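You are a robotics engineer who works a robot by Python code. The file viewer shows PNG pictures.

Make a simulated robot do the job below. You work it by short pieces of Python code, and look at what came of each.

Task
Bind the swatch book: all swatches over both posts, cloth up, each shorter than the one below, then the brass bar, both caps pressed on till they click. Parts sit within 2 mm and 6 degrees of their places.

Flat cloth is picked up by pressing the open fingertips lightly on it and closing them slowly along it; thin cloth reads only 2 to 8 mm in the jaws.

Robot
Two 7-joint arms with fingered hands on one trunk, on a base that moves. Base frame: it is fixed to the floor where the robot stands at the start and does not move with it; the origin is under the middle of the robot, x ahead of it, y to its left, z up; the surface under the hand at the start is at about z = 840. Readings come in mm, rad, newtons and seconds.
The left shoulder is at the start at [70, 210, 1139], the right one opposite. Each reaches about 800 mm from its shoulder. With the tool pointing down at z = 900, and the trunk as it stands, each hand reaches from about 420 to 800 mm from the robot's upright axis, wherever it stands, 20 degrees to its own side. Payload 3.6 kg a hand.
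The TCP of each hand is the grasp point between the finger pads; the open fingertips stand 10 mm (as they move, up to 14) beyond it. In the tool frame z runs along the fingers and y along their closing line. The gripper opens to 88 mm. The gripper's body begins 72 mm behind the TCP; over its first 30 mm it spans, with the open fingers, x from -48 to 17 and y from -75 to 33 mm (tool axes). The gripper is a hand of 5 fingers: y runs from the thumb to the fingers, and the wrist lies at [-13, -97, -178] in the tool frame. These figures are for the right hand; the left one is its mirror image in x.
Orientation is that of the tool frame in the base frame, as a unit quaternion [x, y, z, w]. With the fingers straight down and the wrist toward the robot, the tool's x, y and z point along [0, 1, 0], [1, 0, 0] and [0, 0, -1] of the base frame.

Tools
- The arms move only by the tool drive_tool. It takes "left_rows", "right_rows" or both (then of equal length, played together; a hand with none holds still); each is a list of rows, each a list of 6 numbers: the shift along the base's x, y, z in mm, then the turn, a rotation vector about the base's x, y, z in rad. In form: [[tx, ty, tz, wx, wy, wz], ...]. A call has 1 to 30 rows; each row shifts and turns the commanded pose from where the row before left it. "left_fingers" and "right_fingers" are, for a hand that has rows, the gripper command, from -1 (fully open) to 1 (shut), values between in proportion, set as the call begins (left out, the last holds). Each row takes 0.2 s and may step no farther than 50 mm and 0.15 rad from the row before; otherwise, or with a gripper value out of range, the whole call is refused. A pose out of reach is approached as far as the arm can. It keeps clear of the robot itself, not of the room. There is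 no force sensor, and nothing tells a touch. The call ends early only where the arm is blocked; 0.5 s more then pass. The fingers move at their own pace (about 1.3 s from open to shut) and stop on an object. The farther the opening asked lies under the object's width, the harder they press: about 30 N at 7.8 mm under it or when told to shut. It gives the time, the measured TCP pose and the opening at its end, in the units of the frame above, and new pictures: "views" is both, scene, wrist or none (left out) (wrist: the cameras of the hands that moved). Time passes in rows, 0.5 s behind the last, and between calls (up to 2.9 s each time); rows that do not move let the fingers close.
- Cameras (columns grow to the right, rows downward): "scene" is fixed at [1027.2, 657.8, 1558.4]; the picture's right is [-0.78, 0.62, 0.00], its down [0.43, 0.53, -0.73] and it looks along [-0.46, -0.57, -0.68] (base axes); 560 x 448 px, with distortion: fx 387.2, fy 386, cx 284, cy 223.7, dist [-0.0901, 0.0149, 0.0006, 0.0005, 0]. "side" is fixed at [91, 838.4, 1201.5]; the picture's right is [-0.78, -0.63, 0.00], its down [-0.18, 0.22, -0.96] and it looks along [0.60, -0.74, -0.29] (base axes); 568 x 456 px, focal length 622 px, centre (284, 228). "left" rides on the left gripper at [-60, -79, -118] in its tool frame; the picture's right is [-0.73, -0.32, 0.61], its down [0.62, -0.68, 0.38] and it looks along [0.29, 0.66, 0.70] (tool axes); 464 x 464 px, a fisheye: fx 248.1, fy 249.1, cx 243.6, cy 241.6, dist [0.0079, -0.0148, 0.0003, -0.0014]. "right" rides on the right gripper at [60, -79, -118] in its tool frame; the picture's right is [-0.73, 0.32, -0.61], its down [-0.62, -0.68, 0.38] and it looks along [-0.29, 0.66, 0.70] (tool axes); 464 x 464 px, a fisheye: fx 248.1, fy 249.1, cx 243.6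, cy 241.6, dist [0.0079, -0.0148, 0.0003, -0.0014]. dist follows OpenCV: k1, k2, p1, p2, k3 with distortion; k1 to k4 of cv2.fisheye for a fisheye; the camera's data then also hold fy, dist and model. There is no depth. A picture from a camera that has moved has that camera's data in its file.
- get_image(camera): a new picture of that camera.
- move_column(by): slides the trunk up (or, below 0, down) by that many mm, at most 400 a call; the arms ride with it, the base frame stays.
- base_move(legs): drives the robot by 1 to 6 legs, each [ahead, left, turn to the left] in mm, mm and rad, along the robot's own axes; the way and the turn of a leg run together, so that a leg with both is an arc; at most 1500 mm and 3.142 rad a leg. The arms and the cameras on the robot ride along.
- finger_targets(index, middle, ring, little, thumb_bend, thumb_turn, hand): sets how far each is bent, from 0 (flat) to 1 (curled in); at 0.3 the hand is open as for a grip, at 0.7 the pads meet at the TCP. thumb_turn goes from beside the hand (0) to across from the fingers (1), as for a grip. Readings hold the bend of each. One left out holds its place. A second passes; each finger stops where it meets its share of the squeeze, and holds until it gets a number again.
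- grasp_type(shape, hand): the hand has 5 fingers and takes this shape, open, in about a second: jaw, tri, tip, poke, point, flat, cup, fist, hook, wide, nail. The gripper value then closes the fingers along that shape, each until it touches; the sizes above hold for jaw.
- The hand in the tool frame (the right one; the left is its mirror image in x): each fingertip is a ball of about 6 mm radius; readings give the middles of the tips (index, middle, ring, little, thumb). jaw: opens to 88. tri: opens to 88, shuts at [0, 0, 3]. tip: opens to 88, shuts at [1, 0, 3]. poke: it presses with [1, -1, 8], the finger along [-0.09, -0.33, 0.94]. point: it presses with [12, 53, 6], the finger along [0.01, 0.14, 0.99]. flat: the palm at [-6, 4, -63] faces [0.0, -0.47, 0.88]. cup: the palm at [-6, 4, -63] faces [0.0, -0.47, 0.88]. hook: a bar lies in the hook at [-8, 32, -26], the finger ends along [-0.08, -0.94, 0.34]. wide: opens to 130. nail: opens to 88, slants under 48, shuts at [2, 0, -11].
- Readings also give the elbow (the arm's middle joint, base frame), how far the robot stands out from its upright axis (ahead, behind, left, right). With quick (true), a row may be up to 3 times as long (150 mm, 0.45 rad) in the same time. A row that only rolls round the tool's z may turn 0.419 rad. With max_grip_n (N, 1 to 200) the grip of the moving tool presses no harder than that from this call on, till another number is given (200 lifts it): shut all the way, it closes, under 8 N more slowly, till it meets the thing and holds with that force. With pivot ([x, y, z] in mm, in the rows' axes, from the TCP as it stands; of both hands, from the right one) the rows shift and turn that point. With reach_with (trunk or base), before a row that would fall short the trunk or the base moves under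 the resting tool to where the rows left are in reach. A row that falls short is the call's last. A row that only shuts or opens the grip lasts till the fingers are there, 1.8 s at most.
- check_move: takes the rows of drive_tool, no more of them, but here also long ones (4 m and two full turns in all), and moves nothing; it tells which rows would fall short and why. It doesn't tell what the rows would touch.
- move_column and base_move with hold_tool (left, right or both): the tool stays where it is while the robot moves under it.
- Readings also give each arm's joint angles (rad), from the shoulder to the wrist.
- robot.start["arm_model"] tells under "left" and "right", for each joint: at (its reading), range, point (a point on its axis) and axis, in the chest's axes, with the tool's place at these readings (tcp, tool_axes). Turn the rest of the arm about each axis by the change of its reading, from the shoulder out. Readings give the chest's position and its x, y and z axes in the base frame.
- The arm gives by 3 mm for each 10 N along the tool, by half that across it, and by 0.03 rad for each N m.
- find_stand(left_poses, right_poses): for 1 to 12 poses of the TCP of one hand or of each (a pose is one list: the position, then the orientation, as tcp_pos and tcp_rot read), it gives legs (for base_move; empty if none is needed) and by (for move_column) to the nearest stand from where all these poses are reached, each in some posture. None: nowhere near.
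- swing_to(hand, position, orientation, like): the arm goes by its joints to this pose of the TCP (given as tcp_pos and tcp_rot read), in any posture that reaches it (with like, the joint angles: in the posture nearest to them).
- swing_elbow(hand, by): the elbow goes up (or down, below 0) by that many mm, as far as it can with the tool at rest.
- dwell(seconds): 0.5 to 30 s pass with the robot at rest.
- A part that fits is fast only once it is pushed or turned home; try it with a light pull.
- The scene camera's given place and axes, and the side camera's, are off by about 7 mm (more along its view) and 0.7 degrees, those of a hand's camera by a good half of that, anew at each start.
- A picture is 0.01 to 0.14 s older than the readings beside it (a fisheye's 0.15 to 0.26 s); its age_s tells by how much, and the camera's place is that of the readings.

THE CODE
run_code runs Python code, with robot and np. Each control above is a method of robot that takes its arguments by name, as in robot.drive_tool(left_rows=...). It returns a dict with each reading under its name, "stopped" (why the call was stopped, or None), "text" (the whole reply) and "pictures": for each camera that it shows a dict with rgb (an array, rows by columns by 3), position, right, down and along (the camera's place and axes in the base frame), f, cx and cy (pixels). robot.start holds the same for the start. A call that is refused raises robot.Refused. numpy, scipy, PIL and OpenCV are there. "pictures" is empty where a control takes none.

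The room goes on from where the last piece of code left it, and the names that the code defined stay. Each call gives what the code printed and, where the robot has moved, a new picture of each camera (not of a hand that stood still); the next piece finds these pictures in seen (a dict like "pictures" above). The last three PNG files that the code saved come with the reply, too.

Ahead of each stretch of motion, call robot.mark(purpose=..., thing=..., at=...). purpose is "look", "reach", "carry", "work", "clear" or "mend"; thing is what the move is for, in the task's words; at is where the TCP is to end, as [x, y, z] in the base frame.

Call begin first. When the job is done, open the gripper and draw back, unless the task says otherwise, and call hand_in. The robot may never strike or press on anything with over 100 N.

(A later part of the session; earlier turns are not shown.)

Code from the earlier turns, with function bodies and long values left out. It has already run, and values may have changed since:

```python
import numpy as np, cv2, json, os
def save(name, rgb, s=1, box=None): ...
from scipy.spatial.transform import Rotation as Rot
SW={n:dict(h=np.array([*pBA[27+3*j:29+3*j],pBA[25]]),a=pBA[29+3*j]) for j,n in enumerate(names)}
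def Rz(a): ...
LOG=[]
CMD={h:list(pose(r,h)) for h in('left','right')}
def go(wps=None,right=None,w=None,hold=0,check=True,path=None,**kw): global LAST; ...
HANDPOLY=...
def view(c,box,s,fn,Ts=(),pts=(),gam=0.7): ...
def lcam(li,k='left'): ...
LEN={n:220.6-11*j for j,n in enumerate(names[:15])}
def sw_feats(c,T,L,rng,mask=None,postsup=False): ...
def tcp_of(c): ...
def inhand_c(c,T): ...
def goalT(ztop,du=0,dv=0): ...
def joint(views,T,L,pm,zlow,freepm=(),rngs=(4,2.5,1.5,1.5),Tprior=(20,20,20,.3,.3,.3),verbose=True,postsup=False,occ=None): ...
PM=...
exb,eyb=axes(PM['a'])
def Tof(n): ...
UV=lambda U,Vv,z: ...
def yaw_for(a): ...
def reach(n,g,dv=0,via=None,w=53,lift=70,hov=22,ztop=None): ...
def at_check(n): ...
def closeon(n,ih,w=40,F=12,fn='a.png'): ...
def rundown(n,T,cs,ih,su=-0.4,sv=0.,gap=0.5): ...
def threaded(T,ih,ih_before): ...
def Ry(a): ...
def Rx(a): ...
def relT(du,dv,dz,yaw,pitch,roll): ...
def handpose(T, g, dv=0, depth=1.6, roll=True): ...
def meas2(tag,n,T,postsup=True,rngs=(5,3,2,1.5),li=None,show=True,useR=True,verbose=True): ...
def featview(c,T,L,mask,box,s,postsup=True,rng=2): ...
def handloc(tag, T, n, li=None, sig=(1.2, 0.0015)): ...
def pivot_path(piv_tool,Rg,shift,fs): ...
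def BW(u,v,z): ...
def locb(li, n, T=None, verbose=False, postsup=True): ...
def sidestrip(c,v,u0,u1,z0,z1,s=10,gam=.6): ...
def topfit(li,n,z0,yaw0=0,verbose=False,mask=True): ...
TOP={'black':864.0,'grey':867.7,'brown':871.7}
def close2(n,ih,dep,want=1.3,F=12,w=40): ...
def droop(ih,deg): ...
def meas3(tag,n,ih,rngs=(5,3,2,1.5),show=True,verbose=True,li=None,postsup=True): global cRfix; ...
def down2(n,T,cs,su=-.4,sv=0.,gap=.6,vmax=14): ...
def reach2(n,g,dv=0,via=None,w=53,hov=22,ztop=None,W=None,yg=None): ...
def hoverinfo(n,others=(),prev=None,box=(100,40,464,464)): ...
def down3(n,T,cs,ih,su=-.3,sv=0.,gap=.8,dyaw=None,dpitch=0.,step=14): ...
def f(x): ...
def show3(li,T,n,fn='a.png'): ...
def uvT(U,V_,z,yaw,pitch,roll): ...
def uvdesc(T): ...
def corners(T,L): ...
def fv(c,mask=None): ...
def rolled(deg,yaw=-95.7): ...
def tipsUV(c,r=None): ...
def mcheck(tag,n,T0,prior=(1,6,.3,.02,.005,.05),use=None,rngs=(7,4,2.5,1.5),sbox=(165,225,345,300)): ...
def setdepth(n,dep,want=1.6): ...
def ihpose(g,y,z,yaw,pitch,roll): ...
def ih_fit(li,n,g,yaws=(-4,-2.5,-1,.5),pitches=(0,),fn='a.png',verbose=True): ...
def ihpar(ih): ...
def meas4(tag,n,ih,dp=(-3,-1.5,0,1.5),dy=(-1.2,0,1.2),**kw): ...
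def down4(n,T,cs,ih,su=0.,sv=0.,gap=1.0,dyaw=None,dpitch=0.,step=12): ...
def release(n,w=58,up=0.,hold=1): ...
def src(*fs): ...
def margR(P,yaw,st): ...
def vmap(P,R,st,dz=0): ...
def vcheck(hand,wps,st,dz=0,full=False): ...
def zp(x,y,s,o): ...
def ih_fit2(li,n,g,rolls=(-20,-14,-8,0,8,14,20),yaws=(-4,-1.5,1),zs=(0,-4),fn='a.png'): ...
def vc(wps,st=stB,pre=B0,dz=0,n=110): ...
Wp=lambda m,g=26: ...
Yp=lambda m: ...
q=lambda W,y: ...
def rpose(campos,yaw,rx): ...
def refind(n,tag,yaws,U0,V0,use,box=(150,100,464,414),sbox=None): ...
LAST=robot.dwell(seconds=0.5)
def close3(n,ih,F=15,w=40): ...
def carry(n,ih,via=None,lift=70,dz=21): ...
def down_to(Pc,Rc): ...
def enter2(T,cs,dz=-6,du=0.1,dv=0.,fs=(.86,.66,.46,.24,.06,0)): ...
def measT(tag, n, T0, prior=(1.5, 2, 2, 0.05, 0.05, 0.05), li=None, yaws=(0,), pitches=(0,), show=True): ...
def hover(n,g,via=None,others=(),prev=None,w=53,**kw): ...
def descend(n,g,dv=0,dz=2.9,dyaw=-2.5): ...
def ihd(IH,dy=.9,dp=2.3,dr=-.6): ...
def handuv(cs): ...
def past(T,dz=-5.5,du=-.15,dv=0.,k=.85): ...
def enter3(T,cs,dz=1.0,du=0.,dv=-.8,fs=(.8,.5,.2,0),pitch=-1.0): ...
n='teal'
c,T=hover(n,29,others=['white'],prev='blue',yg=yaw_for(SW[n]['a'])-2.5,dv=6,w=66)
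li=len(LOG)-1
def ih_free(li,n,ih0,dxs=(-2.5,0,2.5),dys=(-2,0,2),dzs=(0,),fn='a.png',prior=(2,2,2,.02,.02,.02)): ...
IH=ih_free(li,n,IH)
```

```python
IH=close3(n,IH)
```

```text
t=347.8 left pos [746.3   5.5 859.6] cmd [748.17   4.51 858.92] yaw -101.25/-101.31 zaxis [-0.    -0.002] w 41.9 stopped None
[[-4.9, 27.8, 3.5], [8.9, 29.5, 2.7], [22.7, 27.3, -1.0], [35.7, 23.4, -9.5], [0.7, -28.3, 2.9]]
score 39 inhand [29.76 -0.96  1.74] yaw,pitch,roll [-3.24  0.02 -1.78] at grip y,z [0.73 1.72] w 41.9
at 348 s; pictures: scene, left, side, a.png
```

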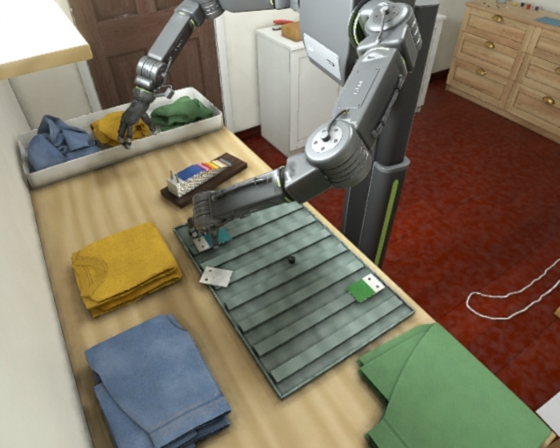

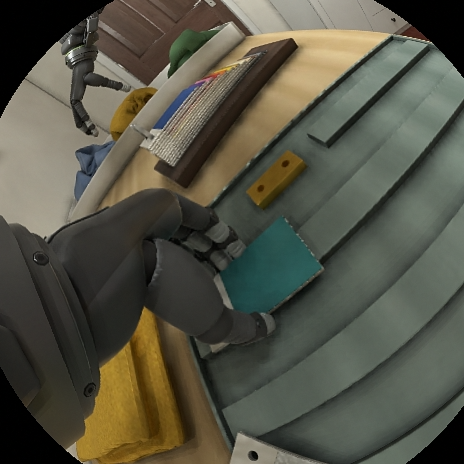

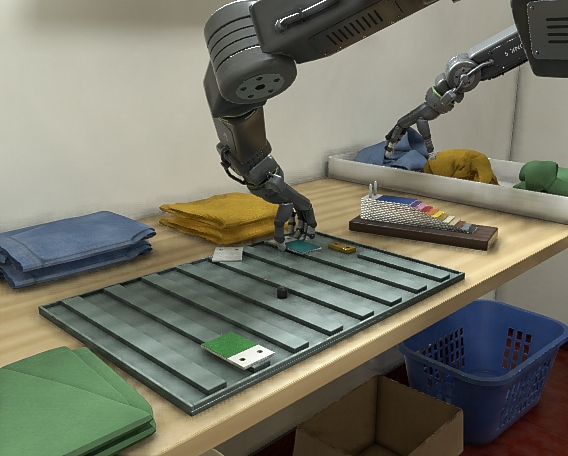

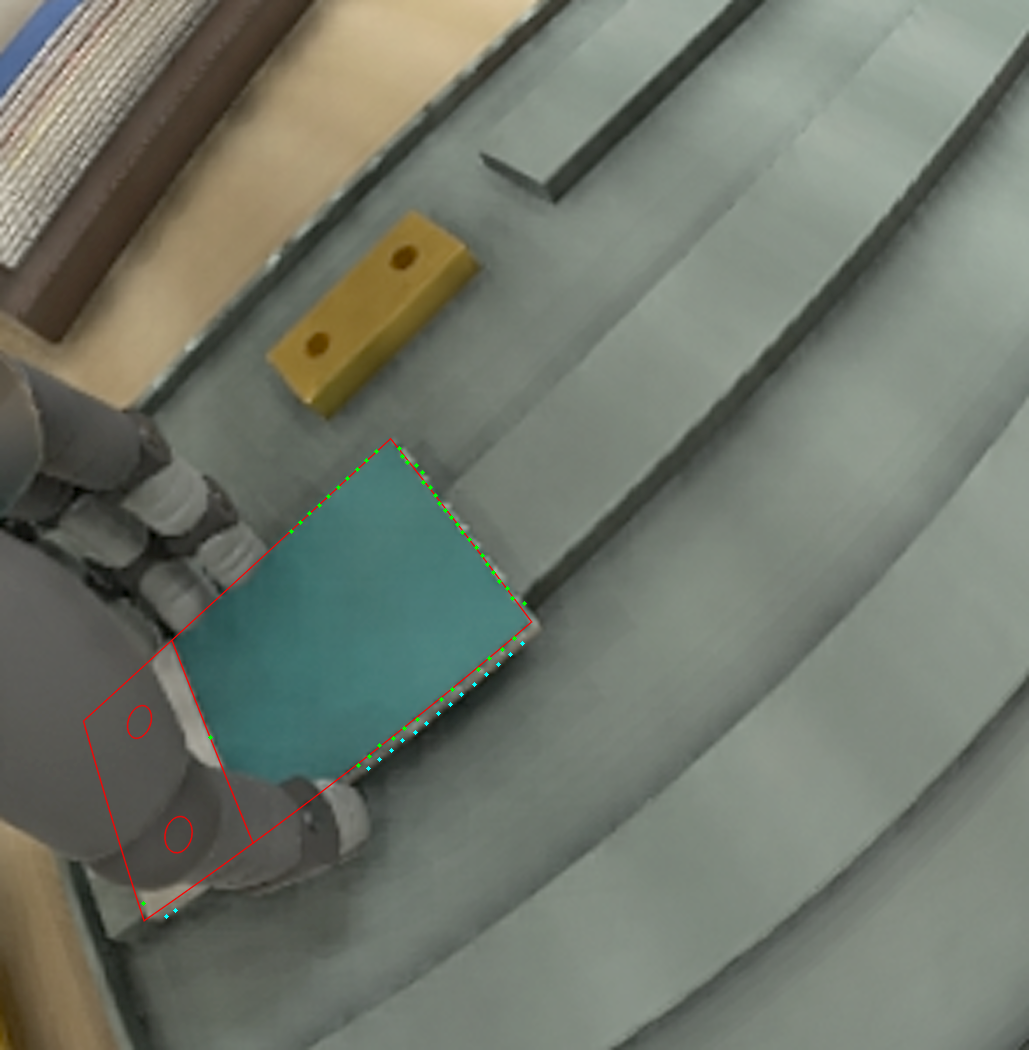

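```python
IHd=ihd(IH,dy=.5,dp=4.0,dr=-.3); carry(n,IHd,dz=12,lift=80)
T,cs,IH=meas4('high',n,IHd,dp=(-5,-2.5,0,2.5,5)); handuv(cs)
print(HANDPOLY if not isinstance(HANDPOLY,np.ndarray) else HANDPOLY.shape); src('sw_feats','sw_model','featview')
```

```text
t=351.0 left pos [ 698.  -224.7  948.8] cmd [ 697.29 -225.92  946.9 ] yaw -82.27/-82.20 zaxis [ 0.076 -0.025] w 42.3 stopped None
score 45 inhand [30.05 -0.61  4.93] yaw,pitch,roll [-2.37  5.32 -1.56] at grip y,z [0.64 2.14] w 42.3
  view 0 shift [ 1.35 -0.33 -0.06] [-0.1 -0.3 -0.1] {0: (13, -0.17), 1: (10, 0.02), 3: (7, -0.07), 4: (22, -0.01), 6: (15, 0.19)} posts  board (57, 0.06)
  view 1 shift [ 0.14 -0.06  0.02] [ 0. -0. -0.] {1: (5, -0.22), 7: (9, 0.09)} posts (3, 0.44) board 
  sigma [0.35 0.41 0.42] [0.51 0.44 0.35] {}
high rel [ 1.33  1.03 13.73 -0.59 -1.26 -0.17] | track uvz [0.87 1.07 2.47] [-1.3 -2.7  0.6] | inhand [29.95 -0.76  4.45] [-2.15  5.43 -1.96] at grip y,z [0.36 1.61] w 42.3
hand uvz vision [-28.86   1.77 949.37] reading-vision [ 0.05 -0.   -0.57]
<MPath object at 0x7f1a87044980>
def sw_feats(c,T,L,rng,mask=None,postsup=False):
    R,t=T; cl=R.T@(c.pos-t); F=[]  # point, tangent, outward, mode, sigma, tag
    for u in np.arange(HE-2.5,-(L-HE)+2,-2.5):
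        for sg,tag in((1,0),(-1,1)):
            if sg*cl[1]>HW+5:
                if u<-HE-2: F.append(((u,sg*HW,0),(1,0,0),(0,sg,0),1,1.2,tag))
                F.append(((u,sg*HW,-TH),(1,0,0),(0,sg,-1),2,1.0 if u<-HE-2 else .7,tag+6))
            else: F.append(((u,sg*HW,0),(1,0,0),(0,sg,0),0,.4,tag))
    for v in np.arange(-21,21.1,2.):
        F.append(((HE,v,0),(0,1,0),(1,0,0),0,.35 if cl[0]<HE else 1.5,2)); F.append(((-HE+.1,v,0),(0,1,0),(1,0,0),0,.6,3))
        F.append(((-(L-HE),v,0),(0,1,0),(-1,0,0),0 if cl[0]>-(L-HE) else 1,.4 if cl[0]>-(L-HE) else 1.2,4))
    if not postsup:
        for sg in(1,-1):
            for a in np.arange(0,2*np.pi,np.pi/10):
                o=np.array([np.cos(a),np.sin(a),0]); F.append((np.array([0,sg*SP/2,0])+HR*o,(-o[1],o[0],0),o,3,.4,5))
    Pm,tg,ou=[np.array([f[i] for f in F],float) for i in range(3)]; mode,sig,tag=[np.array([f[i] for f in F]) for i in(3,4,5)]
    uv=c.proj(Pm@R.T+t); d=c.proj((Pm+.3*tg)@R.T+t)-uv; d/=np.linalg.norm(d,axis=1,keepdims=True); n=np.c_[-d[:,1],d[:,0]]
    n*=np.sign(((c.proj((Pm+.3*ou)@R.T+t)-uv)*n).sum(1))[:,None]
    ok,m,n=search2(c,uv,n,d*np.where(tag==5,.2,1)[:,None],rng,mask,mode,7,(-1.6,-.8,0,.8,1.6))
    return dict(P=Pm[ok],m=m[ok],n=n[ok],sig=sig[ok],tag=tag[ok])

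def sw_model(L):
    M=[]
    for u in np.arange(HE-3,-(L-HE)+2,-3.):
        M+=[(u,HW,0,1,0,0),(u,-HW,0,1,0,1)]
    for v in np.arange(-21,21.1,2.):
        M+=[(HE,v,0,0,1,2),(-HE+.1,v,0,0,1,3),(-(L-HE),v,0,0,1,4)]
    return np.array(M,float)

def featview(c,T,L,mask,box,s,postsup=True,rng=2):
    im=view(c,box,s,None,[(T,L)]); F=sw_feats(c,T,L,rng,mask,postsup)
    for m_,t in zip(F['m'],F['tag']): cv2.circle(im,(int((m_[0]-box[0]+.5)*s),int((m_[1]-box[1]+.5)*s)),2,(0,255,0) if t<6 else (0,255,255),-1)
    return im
at 351 s; pictures: scene, left, side, a.png
```

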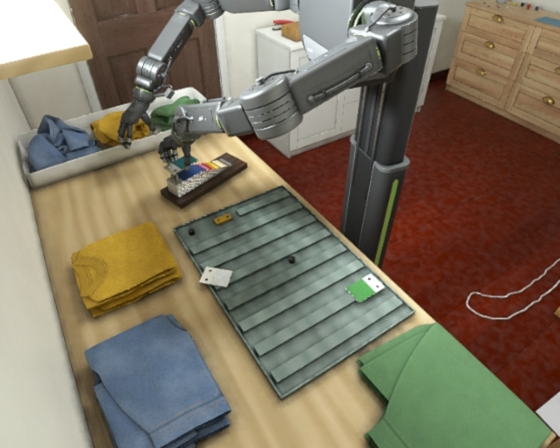

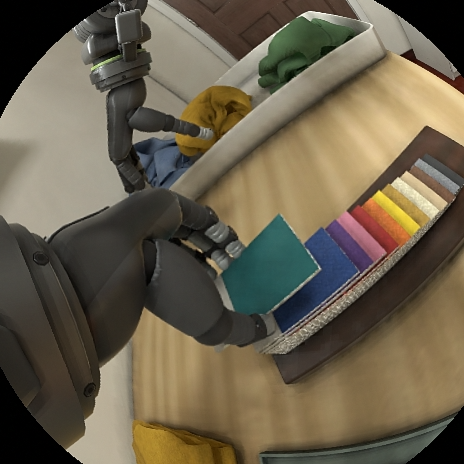

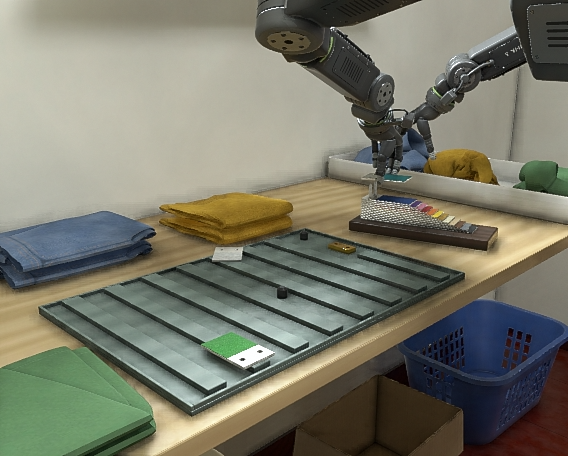

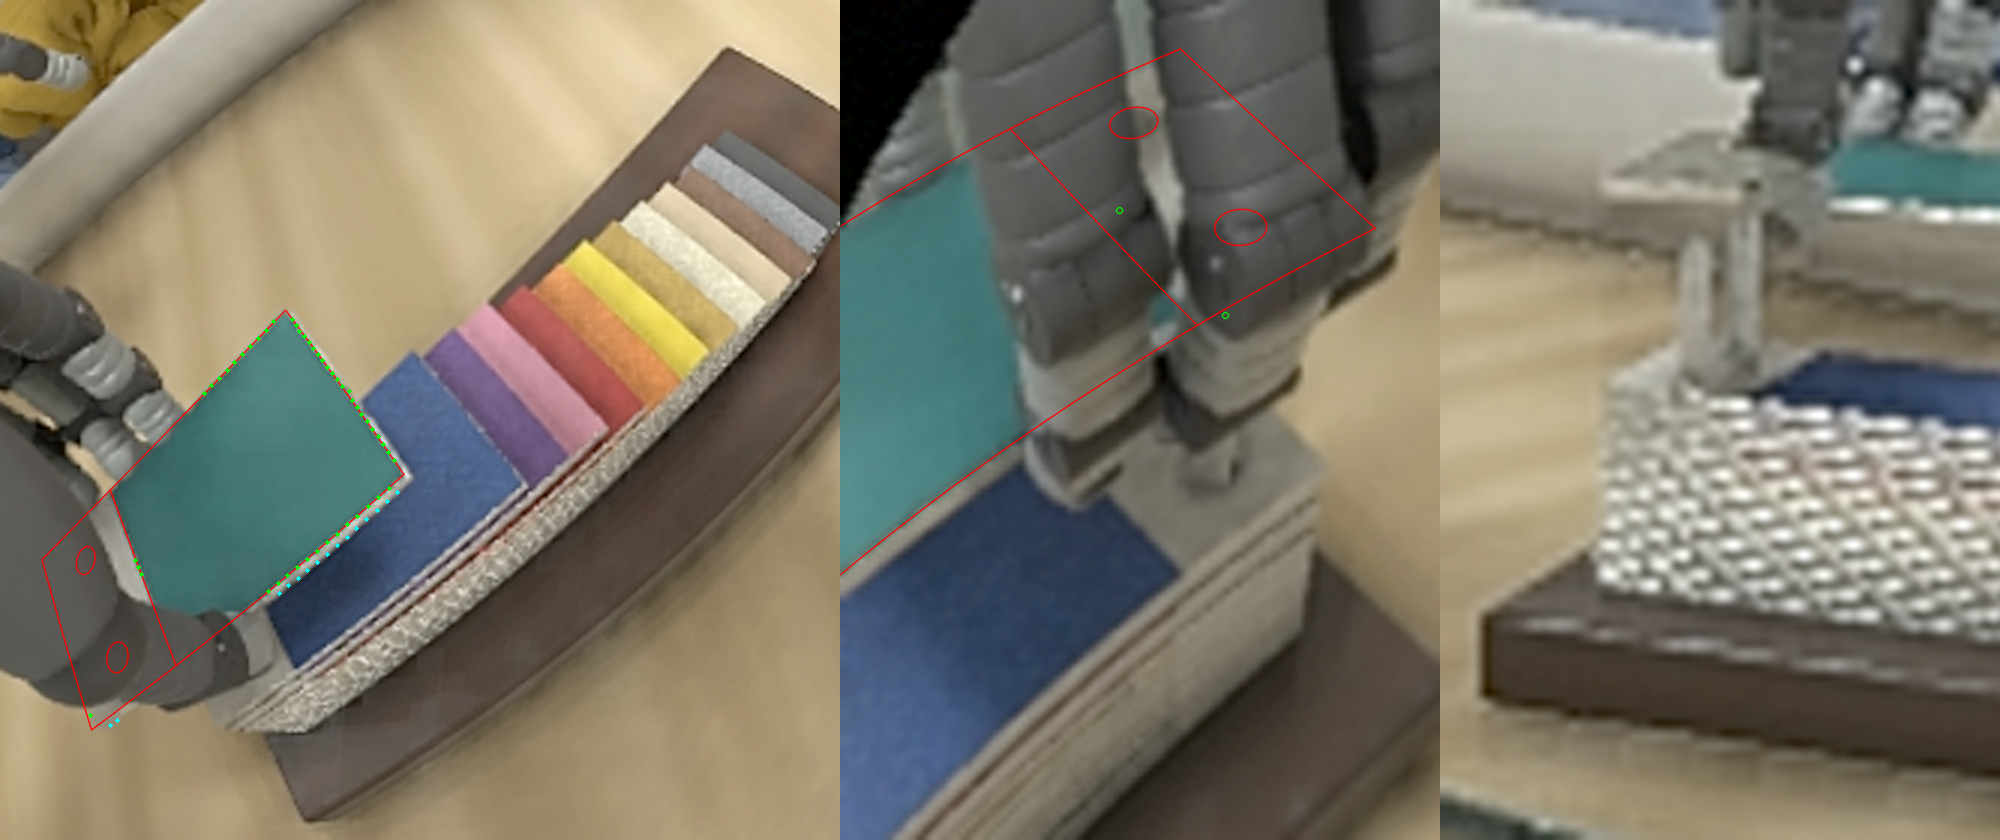

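```python
enter3(T,cs,dz=1.8,du=.3,dv=0.)
T,cs,IH=meas4('in',n,IH,dp=(-8,-5,-2.5,0,2)); handuv(cs)
```

```text
t=352.6 left pos [ 697.  -226.5  935.6] cmd [ 696.47 -227.12  934.97] yaw -82.27/-82.20 zaxis [ 0.076 -0.025] w 42.2 stopped None
score 47 inhand [29.66 -1.52  4.45] yaw,pitch,roll [-3.74  5.36 -1.82] at grip y,z [0.42 1.67] w 42.2
  view 0 shift [ 0.12 -1.46 -0.44] [-0.3 -0.3  0. ] {0: (13, -0.27), 1: (10, 0.01), 2: (1, 1.33), 3: (6, -0.05), 4: (22, -0.01), 6: (16, 0.16)} posts  board (52, 0.04)
  view 1 shift [ 0.01 -0.04 -0.03] [-0. -0.  0.] {1: (8, -0.08), 7: (9, 0.11)} posts  board 
  sigma [0.33 0.41 0.43] [0.49 0.46 0.36] {}
in rel [ 0.37 -0.54  0.01  0.76 -1.49 -0.08] | track uvz [ 1.31 -0.34  0.54] [-0.4 -1.3 -1.7] | inhand [29.56 -1.68  4.22] [-3.64  5.54 -2.09] at grip y,z [0.2  1.36] w 42.2
hand uvz vision [-29.46  -0.67 935.51] reading-vision [-0.67  0.85  0.09]
at 353 s; pictures: scene, left, side, a.png
```

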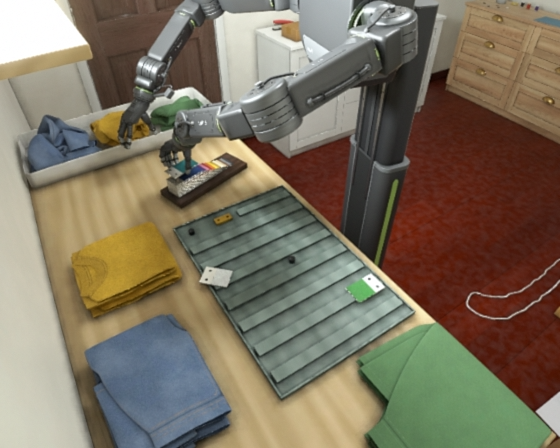

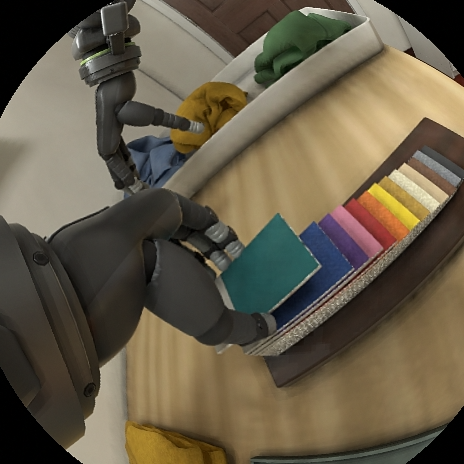

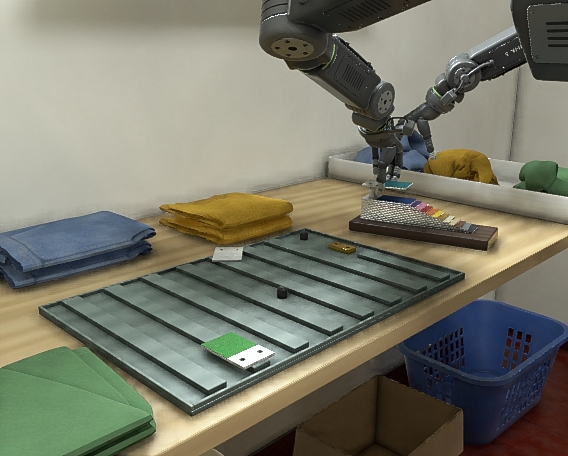

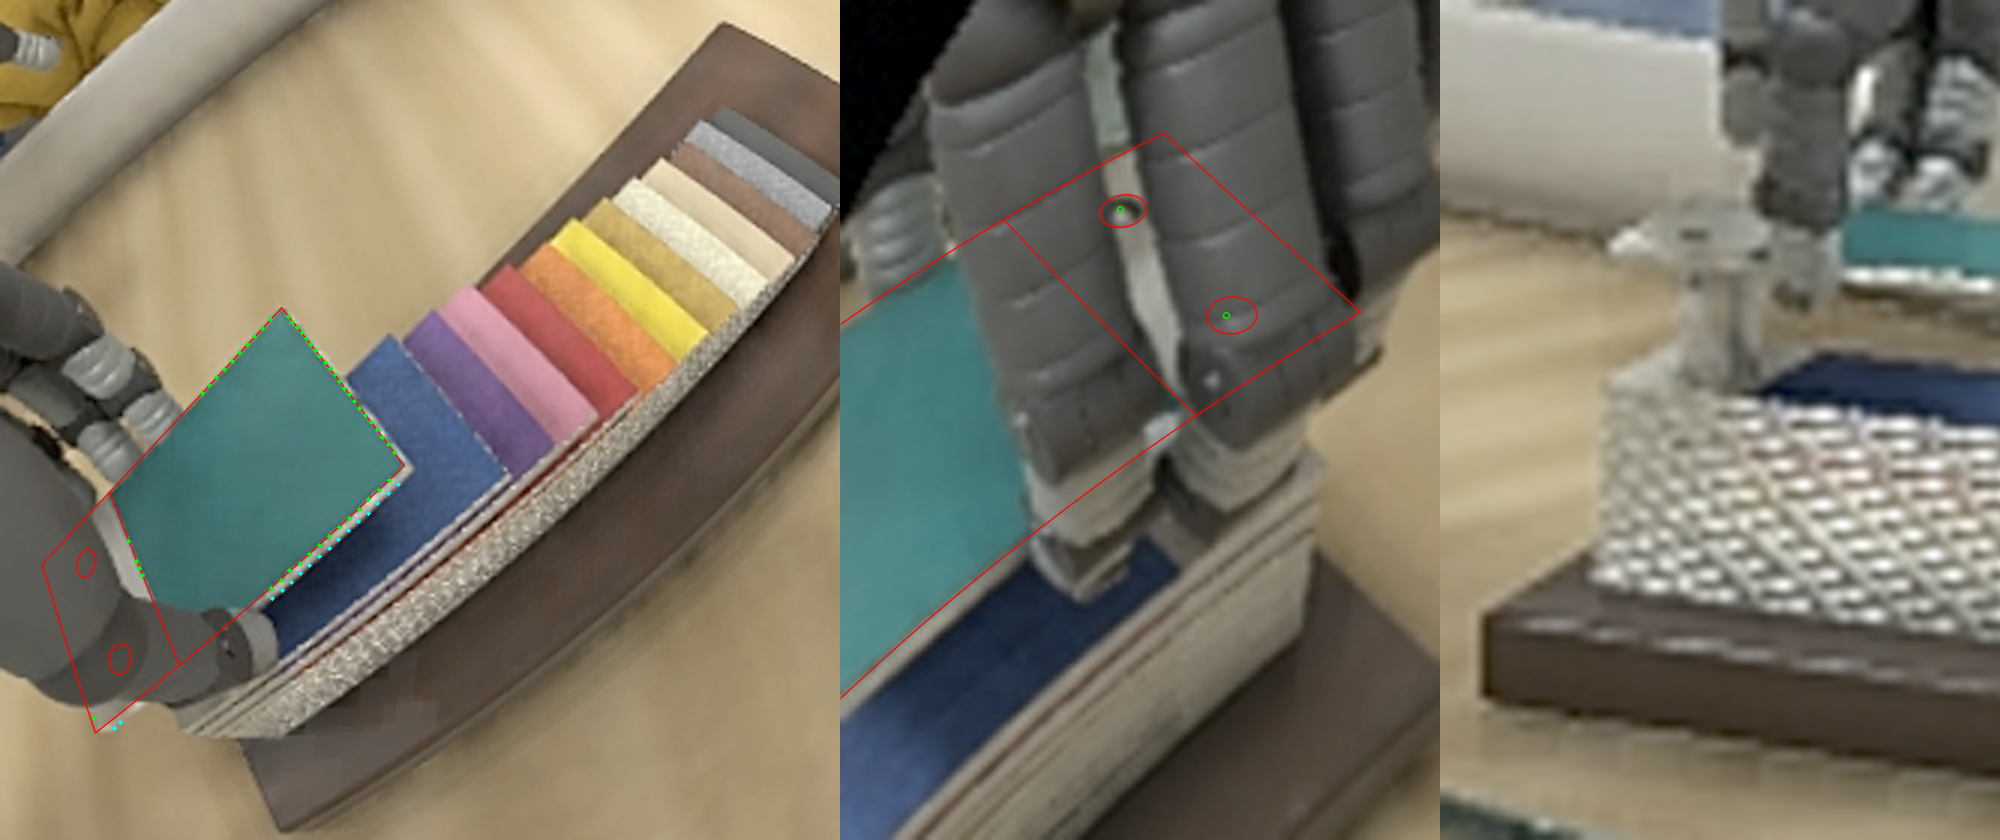

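```python
P,R=CMD['left']
def down5(n,T,cs,ih,su=0.,sv=0.,gap=1.0,dyaw=0.,dpitch=0.,step=8):
    P,R=tcp_of(cs[0]); P=P.copy(); P[2]=.5*(P[2]+LAST['left_tcp_pos'][2]); low=min((P+R@np.array(t))[2] for t in LAST['left_fingertips'])-7.0
    h=low-(max(TOP.values())+gap); R0c=CMD['left'][1]
    Rg=Rot.from_rotvec(np.radians(dpitch)*eyb).as_matrix()@Rz(np.radians(dyaw))@R0c; h+=np.radians(dpitch)*ih[1][0]; print('down by',round(h,1))
    N=max(3,int(np.ceil(h/step))+1); w=np.minimum(1,np.minimum((np.arange(N)+.4)/1.5,(N-np.arange(N)-.3)/1.6)); s=np.cumsum(w)/w.sum()
    return go(path=[(p+(su*exb+sv*eyb)*min(1,.7+f),R) for f,(p,R) in zip(s,pivot_path(ih[1],Rg,[0,0,-h],[(min(1,f*1.5),f) for f in s]))],hold=1)
down5(n,T,cs,IH,su=-.3,sv=.8,gap=1.0)
T,cs,IH=meas4('down',n,IH,dp=(-12,-9,-6,-3,0,2))
```

```text
down by 20.8
t=353.9 left pos [ 696.2 -225.9  914.9] cmd [ 696.03 -226.38  914.19] yaw -82.27/-82.20 zaxis [ 0.076 -0.025] w 42.2 stopped None
score 33 inhand [30.11 -2.25  4.12] yaw,pitch,roll [-1.73  5.74 -0.7 ] at grip y,z [-1.34  1.11] w 42.2
  view 0 shift [ 0.73 -1.53 -0.06] [-0.3  0.2  0.7] {0: (12, 1.25), 1: (10, -0.01), 2: (1, 0.05), 4: (22, 0.13), 6: (16, -0.6)} posts  board (52, 0.04)
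  view 1 shift [0. 0. 0.] [0. 0. 0.] {} posts  board 
  sigma [0.48 0.63 0.47] [1.04 0.95 0.51] {}
down rel [ -1.5    3.21 -17.93  -2.33  -2.03  -3.96] | track uvz [-0.36 -0.03  1.45] [-1.4 -3.  -0.7] | inhand [29.66 -4.21  2.24] [-0.52  6.27  1.92] at grip y,z [-3.94 -1.01] w 42.2
at 354 s; pictures: scene, left, side, a.png
```

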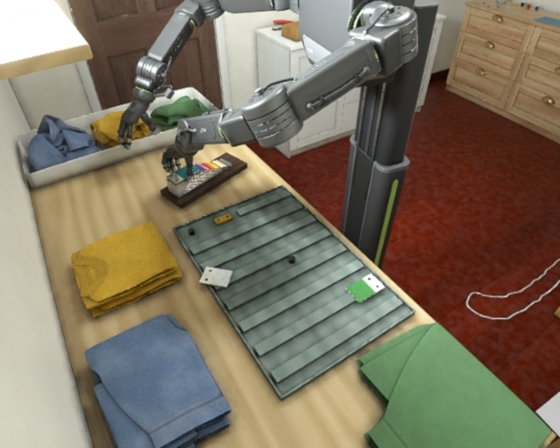

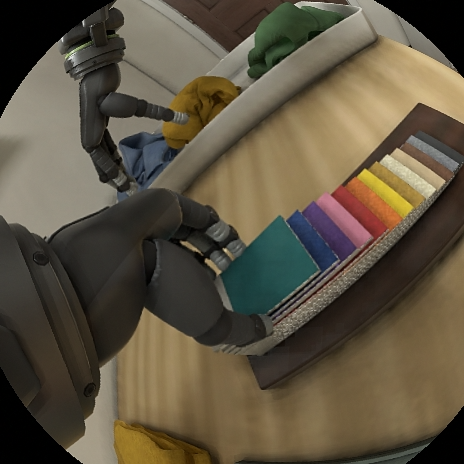

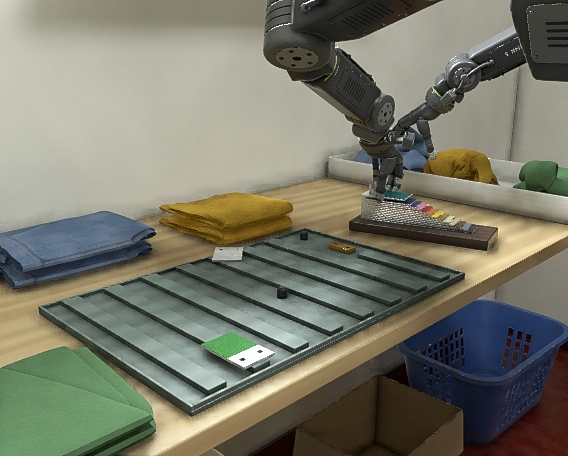

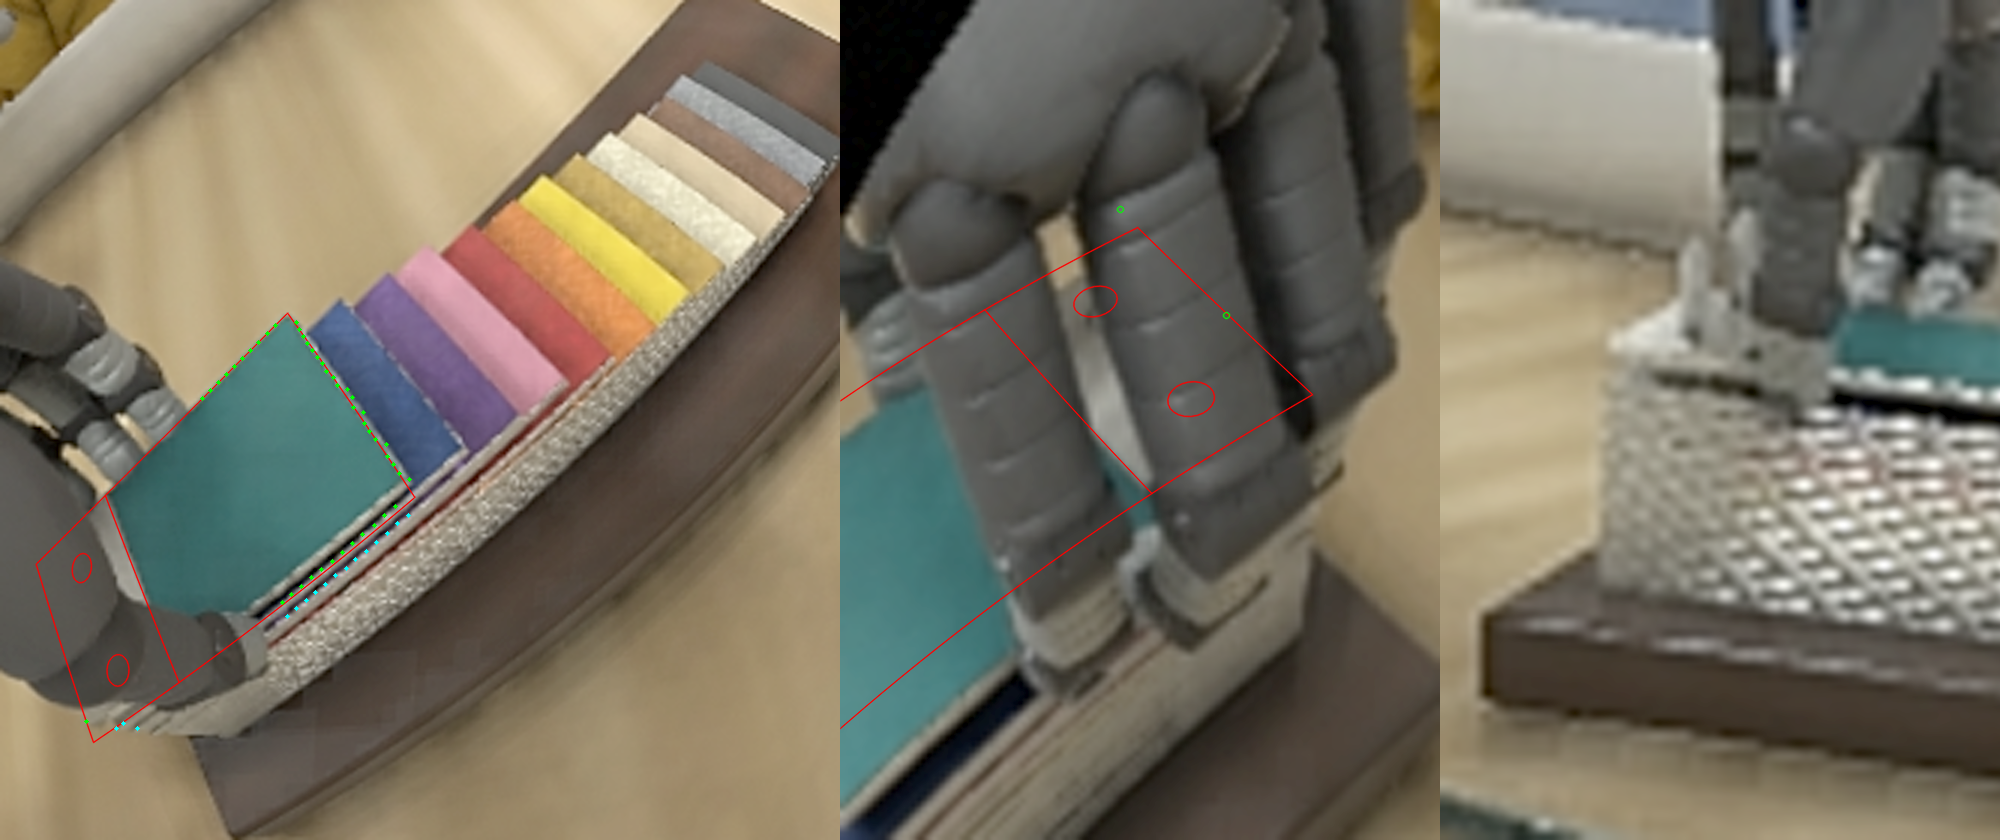

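```python
release('teal',hold=2); li=len(LOG)-1; T,cs=locb(li,'teal',goalT(TOP['teal'])); print(TOP)
```

```text
t=355.4 left pos [ 694.6 -225.9  913.1] cmd [ 696.03 -226.38  914.19] yaw -82.27/-82.20 zaxis [ 0.076 -0.025] w 57.4 stopped None
top [  0.08  -1.01 -26.74  -0.45   0.41   0.06] hand uvz [-31.95   0.43 914.39] track [-0.86 -0.2   0.2 ]
{'black': 863.8, 'grey': 867.5, 'brown': 871.2, 'tan': 875.0, 'cream': 878.8, 'mustard': 882.3, 'yellow': 886.03, 'orange': 889.3, 'red': 892.8, 'pink': 896.2, 'purple': 899.8, 'blue': 903.4, 'teal': 907.13}
at 355 s; pictures: scene, left, side, a.png
```

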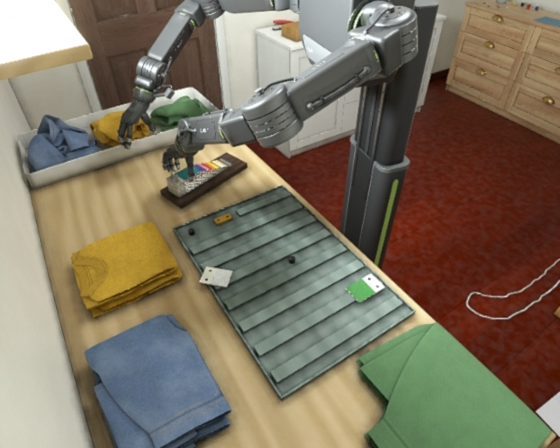

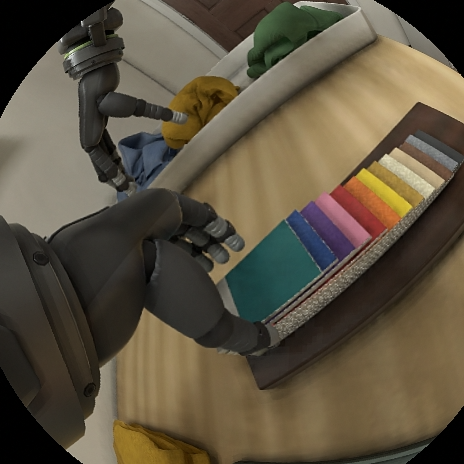

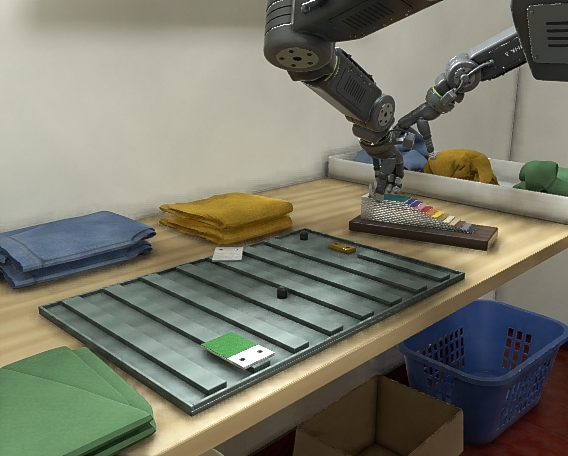

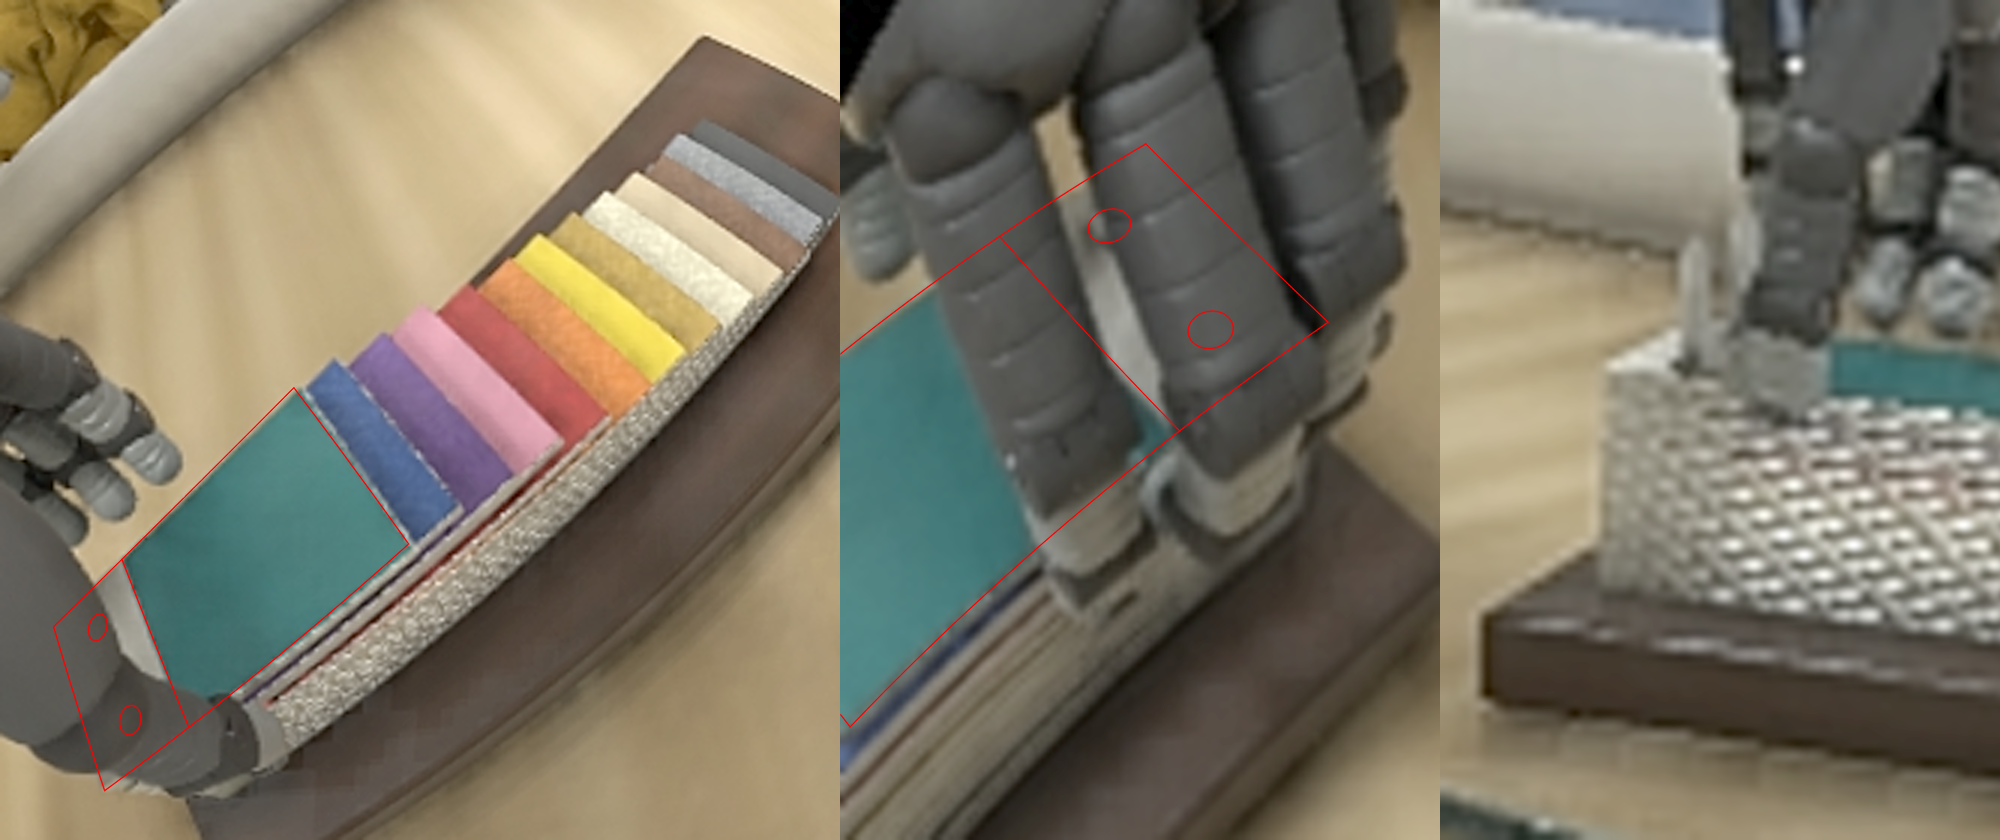

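```python
TOP['teal']=906.8
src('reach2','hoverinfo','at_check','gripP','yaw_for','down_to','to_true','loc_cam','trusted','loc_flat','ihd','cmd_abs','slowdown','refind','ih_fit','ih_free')
print(SW['green'],SW['white'],LEN['green'],LEN['white'])
print(uvdesc('green'))
```

```text
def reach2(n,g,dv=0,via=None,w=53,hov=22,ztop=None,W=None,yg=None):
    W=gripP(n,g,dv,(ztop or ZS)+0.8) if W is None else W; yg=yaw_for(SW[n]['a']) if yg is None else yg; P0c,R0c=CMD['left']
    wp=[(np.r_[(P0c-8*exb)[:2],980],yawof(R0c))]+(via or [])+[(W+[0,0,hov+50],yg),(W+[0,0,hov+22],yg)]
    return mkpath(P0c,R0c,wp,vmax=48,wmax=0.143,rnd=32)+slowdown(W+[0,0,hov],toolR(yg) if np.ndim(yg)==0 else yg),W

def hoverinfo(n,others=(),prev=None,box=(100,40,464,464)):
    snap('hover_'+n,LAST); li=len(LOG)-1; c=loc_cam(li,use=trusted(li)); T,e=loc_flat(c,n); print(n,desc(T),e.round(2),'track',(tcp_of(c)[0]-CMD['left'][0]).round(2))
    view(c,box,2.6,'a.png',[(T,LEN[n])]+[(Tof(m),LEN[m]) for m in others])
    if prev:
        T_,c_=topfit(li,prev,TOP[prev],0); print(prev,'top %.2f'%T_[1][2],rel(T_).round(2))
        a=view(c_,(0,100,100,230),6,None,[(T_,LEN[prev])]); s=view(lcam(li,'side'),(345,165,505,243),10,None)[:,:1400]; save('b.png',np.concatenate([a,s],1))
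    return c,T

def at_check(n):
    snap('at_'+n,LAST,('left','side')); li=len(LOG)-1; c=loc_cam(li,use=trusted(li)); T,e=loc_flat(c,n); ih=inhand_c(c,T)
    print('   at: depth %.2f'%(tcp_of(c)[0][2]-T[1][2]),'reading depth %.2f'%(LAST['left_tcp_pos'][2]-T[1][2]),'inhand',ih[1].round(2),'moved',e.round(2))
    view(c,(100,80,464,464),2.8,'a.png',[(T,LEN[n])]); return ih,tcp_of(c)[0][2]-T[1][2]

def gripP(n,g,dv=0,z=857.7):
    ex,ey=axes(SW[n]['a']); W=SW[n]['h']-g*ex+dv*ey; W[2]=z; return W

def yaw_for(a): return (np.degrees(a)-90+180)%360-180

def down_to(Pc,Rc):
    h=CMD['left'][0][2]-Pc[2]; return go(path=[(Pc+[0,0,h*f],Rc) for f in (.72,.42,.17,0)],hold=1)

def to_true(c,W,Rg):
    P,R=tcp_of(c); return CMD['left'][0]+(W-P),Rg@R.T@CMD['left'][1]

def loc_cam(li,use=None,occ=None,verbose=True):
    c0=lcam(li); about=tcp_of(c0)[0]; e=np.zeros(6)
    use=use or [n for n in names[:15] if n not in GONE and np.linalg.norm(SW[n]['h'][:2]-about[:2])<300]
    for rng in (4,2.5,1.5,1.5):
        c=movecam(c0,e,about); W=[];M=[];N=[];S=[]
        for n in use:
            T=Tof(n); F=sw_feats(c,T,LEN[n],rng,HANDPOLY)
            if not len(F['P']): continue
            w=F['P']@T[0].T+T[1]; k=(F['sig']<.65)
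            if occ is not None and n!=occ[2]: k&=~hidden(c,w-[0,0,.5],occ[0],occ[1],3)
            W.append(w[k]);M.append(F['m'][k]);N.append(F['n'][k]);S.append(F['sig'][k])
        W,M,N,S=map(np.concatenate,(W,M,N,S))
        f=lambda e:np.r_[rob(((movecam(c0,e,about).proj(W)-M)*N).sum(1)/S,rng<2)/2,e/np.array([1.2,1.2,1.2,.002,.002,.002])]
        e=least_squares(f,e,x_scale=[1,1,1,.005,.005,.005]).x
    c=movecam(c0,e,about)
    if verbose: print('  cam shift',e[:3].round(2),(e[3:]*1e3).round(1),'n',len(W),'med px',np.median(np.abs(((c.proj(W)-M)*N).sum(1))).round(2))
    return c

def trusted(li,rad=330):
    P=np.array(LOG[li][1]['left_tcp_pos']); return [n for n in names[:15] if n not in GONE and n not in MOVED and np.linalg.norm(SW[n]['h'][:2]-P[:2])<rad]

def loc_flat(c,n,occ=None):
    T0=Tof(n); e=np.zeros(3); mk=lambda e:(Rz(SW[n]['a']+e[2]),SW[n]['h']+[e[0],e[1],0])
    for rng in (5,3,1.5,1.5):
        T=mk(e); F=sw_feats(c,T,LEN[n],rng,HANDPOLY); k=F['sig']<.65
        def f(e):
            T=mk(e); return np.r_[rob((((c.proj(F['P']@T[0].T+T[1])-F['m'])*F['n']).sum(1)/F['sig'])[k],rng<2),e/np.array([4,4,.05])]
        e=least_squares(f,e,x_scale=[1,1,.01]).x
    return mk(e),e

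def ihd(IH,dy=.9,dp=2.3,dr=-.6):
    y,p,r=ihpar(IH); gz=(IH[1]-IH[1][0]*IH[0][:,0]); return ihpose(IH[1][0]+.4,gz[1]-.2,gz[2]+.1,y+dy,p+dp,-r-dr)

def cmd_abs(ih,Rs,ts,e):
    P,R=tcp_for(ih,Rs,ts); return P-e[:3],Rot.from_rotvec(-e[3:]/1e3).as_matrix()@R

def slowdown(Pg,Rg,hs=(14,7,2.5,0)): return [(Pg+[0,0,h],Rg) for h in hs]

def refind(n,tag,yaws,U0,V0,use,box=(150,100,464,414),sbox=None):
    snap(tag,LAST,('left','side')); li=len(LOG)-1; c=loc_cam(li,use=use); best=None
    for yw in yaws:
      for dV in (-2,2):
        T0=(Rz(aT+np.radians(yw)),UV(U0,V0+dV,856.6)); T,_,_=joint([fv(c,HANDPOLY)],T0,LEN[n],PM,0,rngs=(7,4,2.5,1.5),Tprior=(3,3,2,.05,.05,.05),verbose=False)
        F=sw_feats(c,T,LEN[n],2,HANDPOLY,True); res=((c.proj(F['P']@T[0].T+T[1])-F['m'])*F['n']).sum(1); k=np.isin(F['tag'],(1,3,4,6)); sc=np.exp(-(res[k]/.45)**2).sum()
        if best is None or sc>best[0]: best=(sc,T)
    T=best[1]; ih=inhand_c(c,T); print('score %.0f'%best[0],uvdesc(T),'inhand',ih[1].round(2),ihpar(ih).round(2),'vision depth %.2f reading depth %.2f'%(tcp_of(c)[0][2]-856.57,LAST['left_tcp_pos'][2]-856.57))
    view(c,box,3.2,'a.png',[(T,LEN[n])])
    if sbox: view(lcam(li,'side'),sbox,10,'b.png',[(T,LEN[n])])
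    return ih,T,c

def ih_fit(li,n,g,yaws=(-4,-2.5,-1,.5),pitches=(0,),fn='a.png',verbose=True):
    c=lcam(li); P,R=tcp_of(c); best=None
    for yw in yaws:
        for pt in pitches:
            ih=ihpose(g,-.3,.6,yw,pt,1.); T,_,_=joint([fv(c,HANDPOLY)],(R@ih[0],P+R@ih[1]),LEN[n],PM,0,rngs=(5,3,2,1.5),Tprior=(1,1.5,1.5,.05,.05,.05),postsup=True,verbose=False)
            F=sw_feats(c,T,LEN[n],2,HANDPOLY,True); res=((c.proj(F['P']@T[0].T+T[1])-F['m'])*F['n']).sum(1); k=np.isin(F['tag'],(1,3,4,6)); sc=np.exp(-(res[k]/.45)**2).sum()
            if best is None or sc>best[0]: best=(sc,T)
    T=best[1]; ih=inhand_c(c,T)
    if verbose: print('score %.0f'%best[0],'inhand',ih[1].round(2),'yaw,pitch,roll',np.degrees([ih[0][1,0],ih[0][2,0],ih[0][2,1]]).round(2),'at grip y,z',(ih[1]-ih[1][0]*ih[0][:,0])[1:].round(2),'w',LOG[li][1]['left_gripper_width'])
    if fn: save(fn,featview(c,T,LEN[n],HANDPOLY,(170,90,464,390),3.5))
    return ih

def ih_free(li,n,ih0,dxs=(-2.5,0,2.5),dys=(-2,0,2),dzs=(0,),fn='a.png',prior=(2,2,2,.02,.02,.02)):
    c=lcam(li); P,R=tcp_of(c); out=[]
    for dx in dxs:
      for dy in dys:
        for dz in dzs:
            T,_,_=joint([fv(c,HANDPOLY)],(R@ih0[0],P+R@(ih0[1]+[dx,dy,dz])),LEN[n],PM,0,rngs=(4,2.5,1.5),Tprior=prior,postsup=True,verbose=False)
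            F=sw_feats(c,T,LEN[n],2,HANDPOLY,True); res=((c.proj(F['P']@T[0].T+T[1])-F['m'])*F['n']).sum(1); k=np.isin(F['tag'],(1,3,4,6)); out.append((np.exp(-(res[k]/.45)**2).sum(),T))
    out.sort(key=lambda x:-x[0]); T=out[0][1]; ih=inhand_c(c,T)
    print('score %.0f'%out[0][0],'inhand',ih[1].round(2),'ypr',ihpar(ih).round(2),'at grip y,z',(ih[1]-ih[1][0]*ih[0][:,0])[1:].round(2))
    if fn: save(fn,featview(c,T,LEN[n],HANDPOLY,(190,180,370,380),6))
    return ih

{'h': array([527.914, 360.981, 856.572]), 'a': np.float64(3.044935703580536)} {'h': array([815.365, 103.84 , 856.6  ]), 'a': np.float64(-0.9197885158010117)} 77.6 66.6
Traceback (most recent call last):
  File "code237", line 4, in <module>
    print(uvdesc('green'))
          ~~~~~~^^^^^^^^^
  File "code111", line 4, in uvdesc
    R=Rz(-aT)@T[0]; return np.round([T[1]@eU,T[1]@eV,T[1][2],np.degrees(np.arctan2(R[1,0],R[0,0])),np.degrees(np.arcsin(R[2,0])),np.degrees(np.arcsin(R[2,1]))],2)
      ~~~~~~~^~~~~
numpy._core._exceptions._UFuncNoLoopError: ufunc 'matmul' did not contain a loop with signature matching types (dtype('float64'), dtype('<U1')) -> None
at 355 s; pictures: none, as the robot has not moved
```

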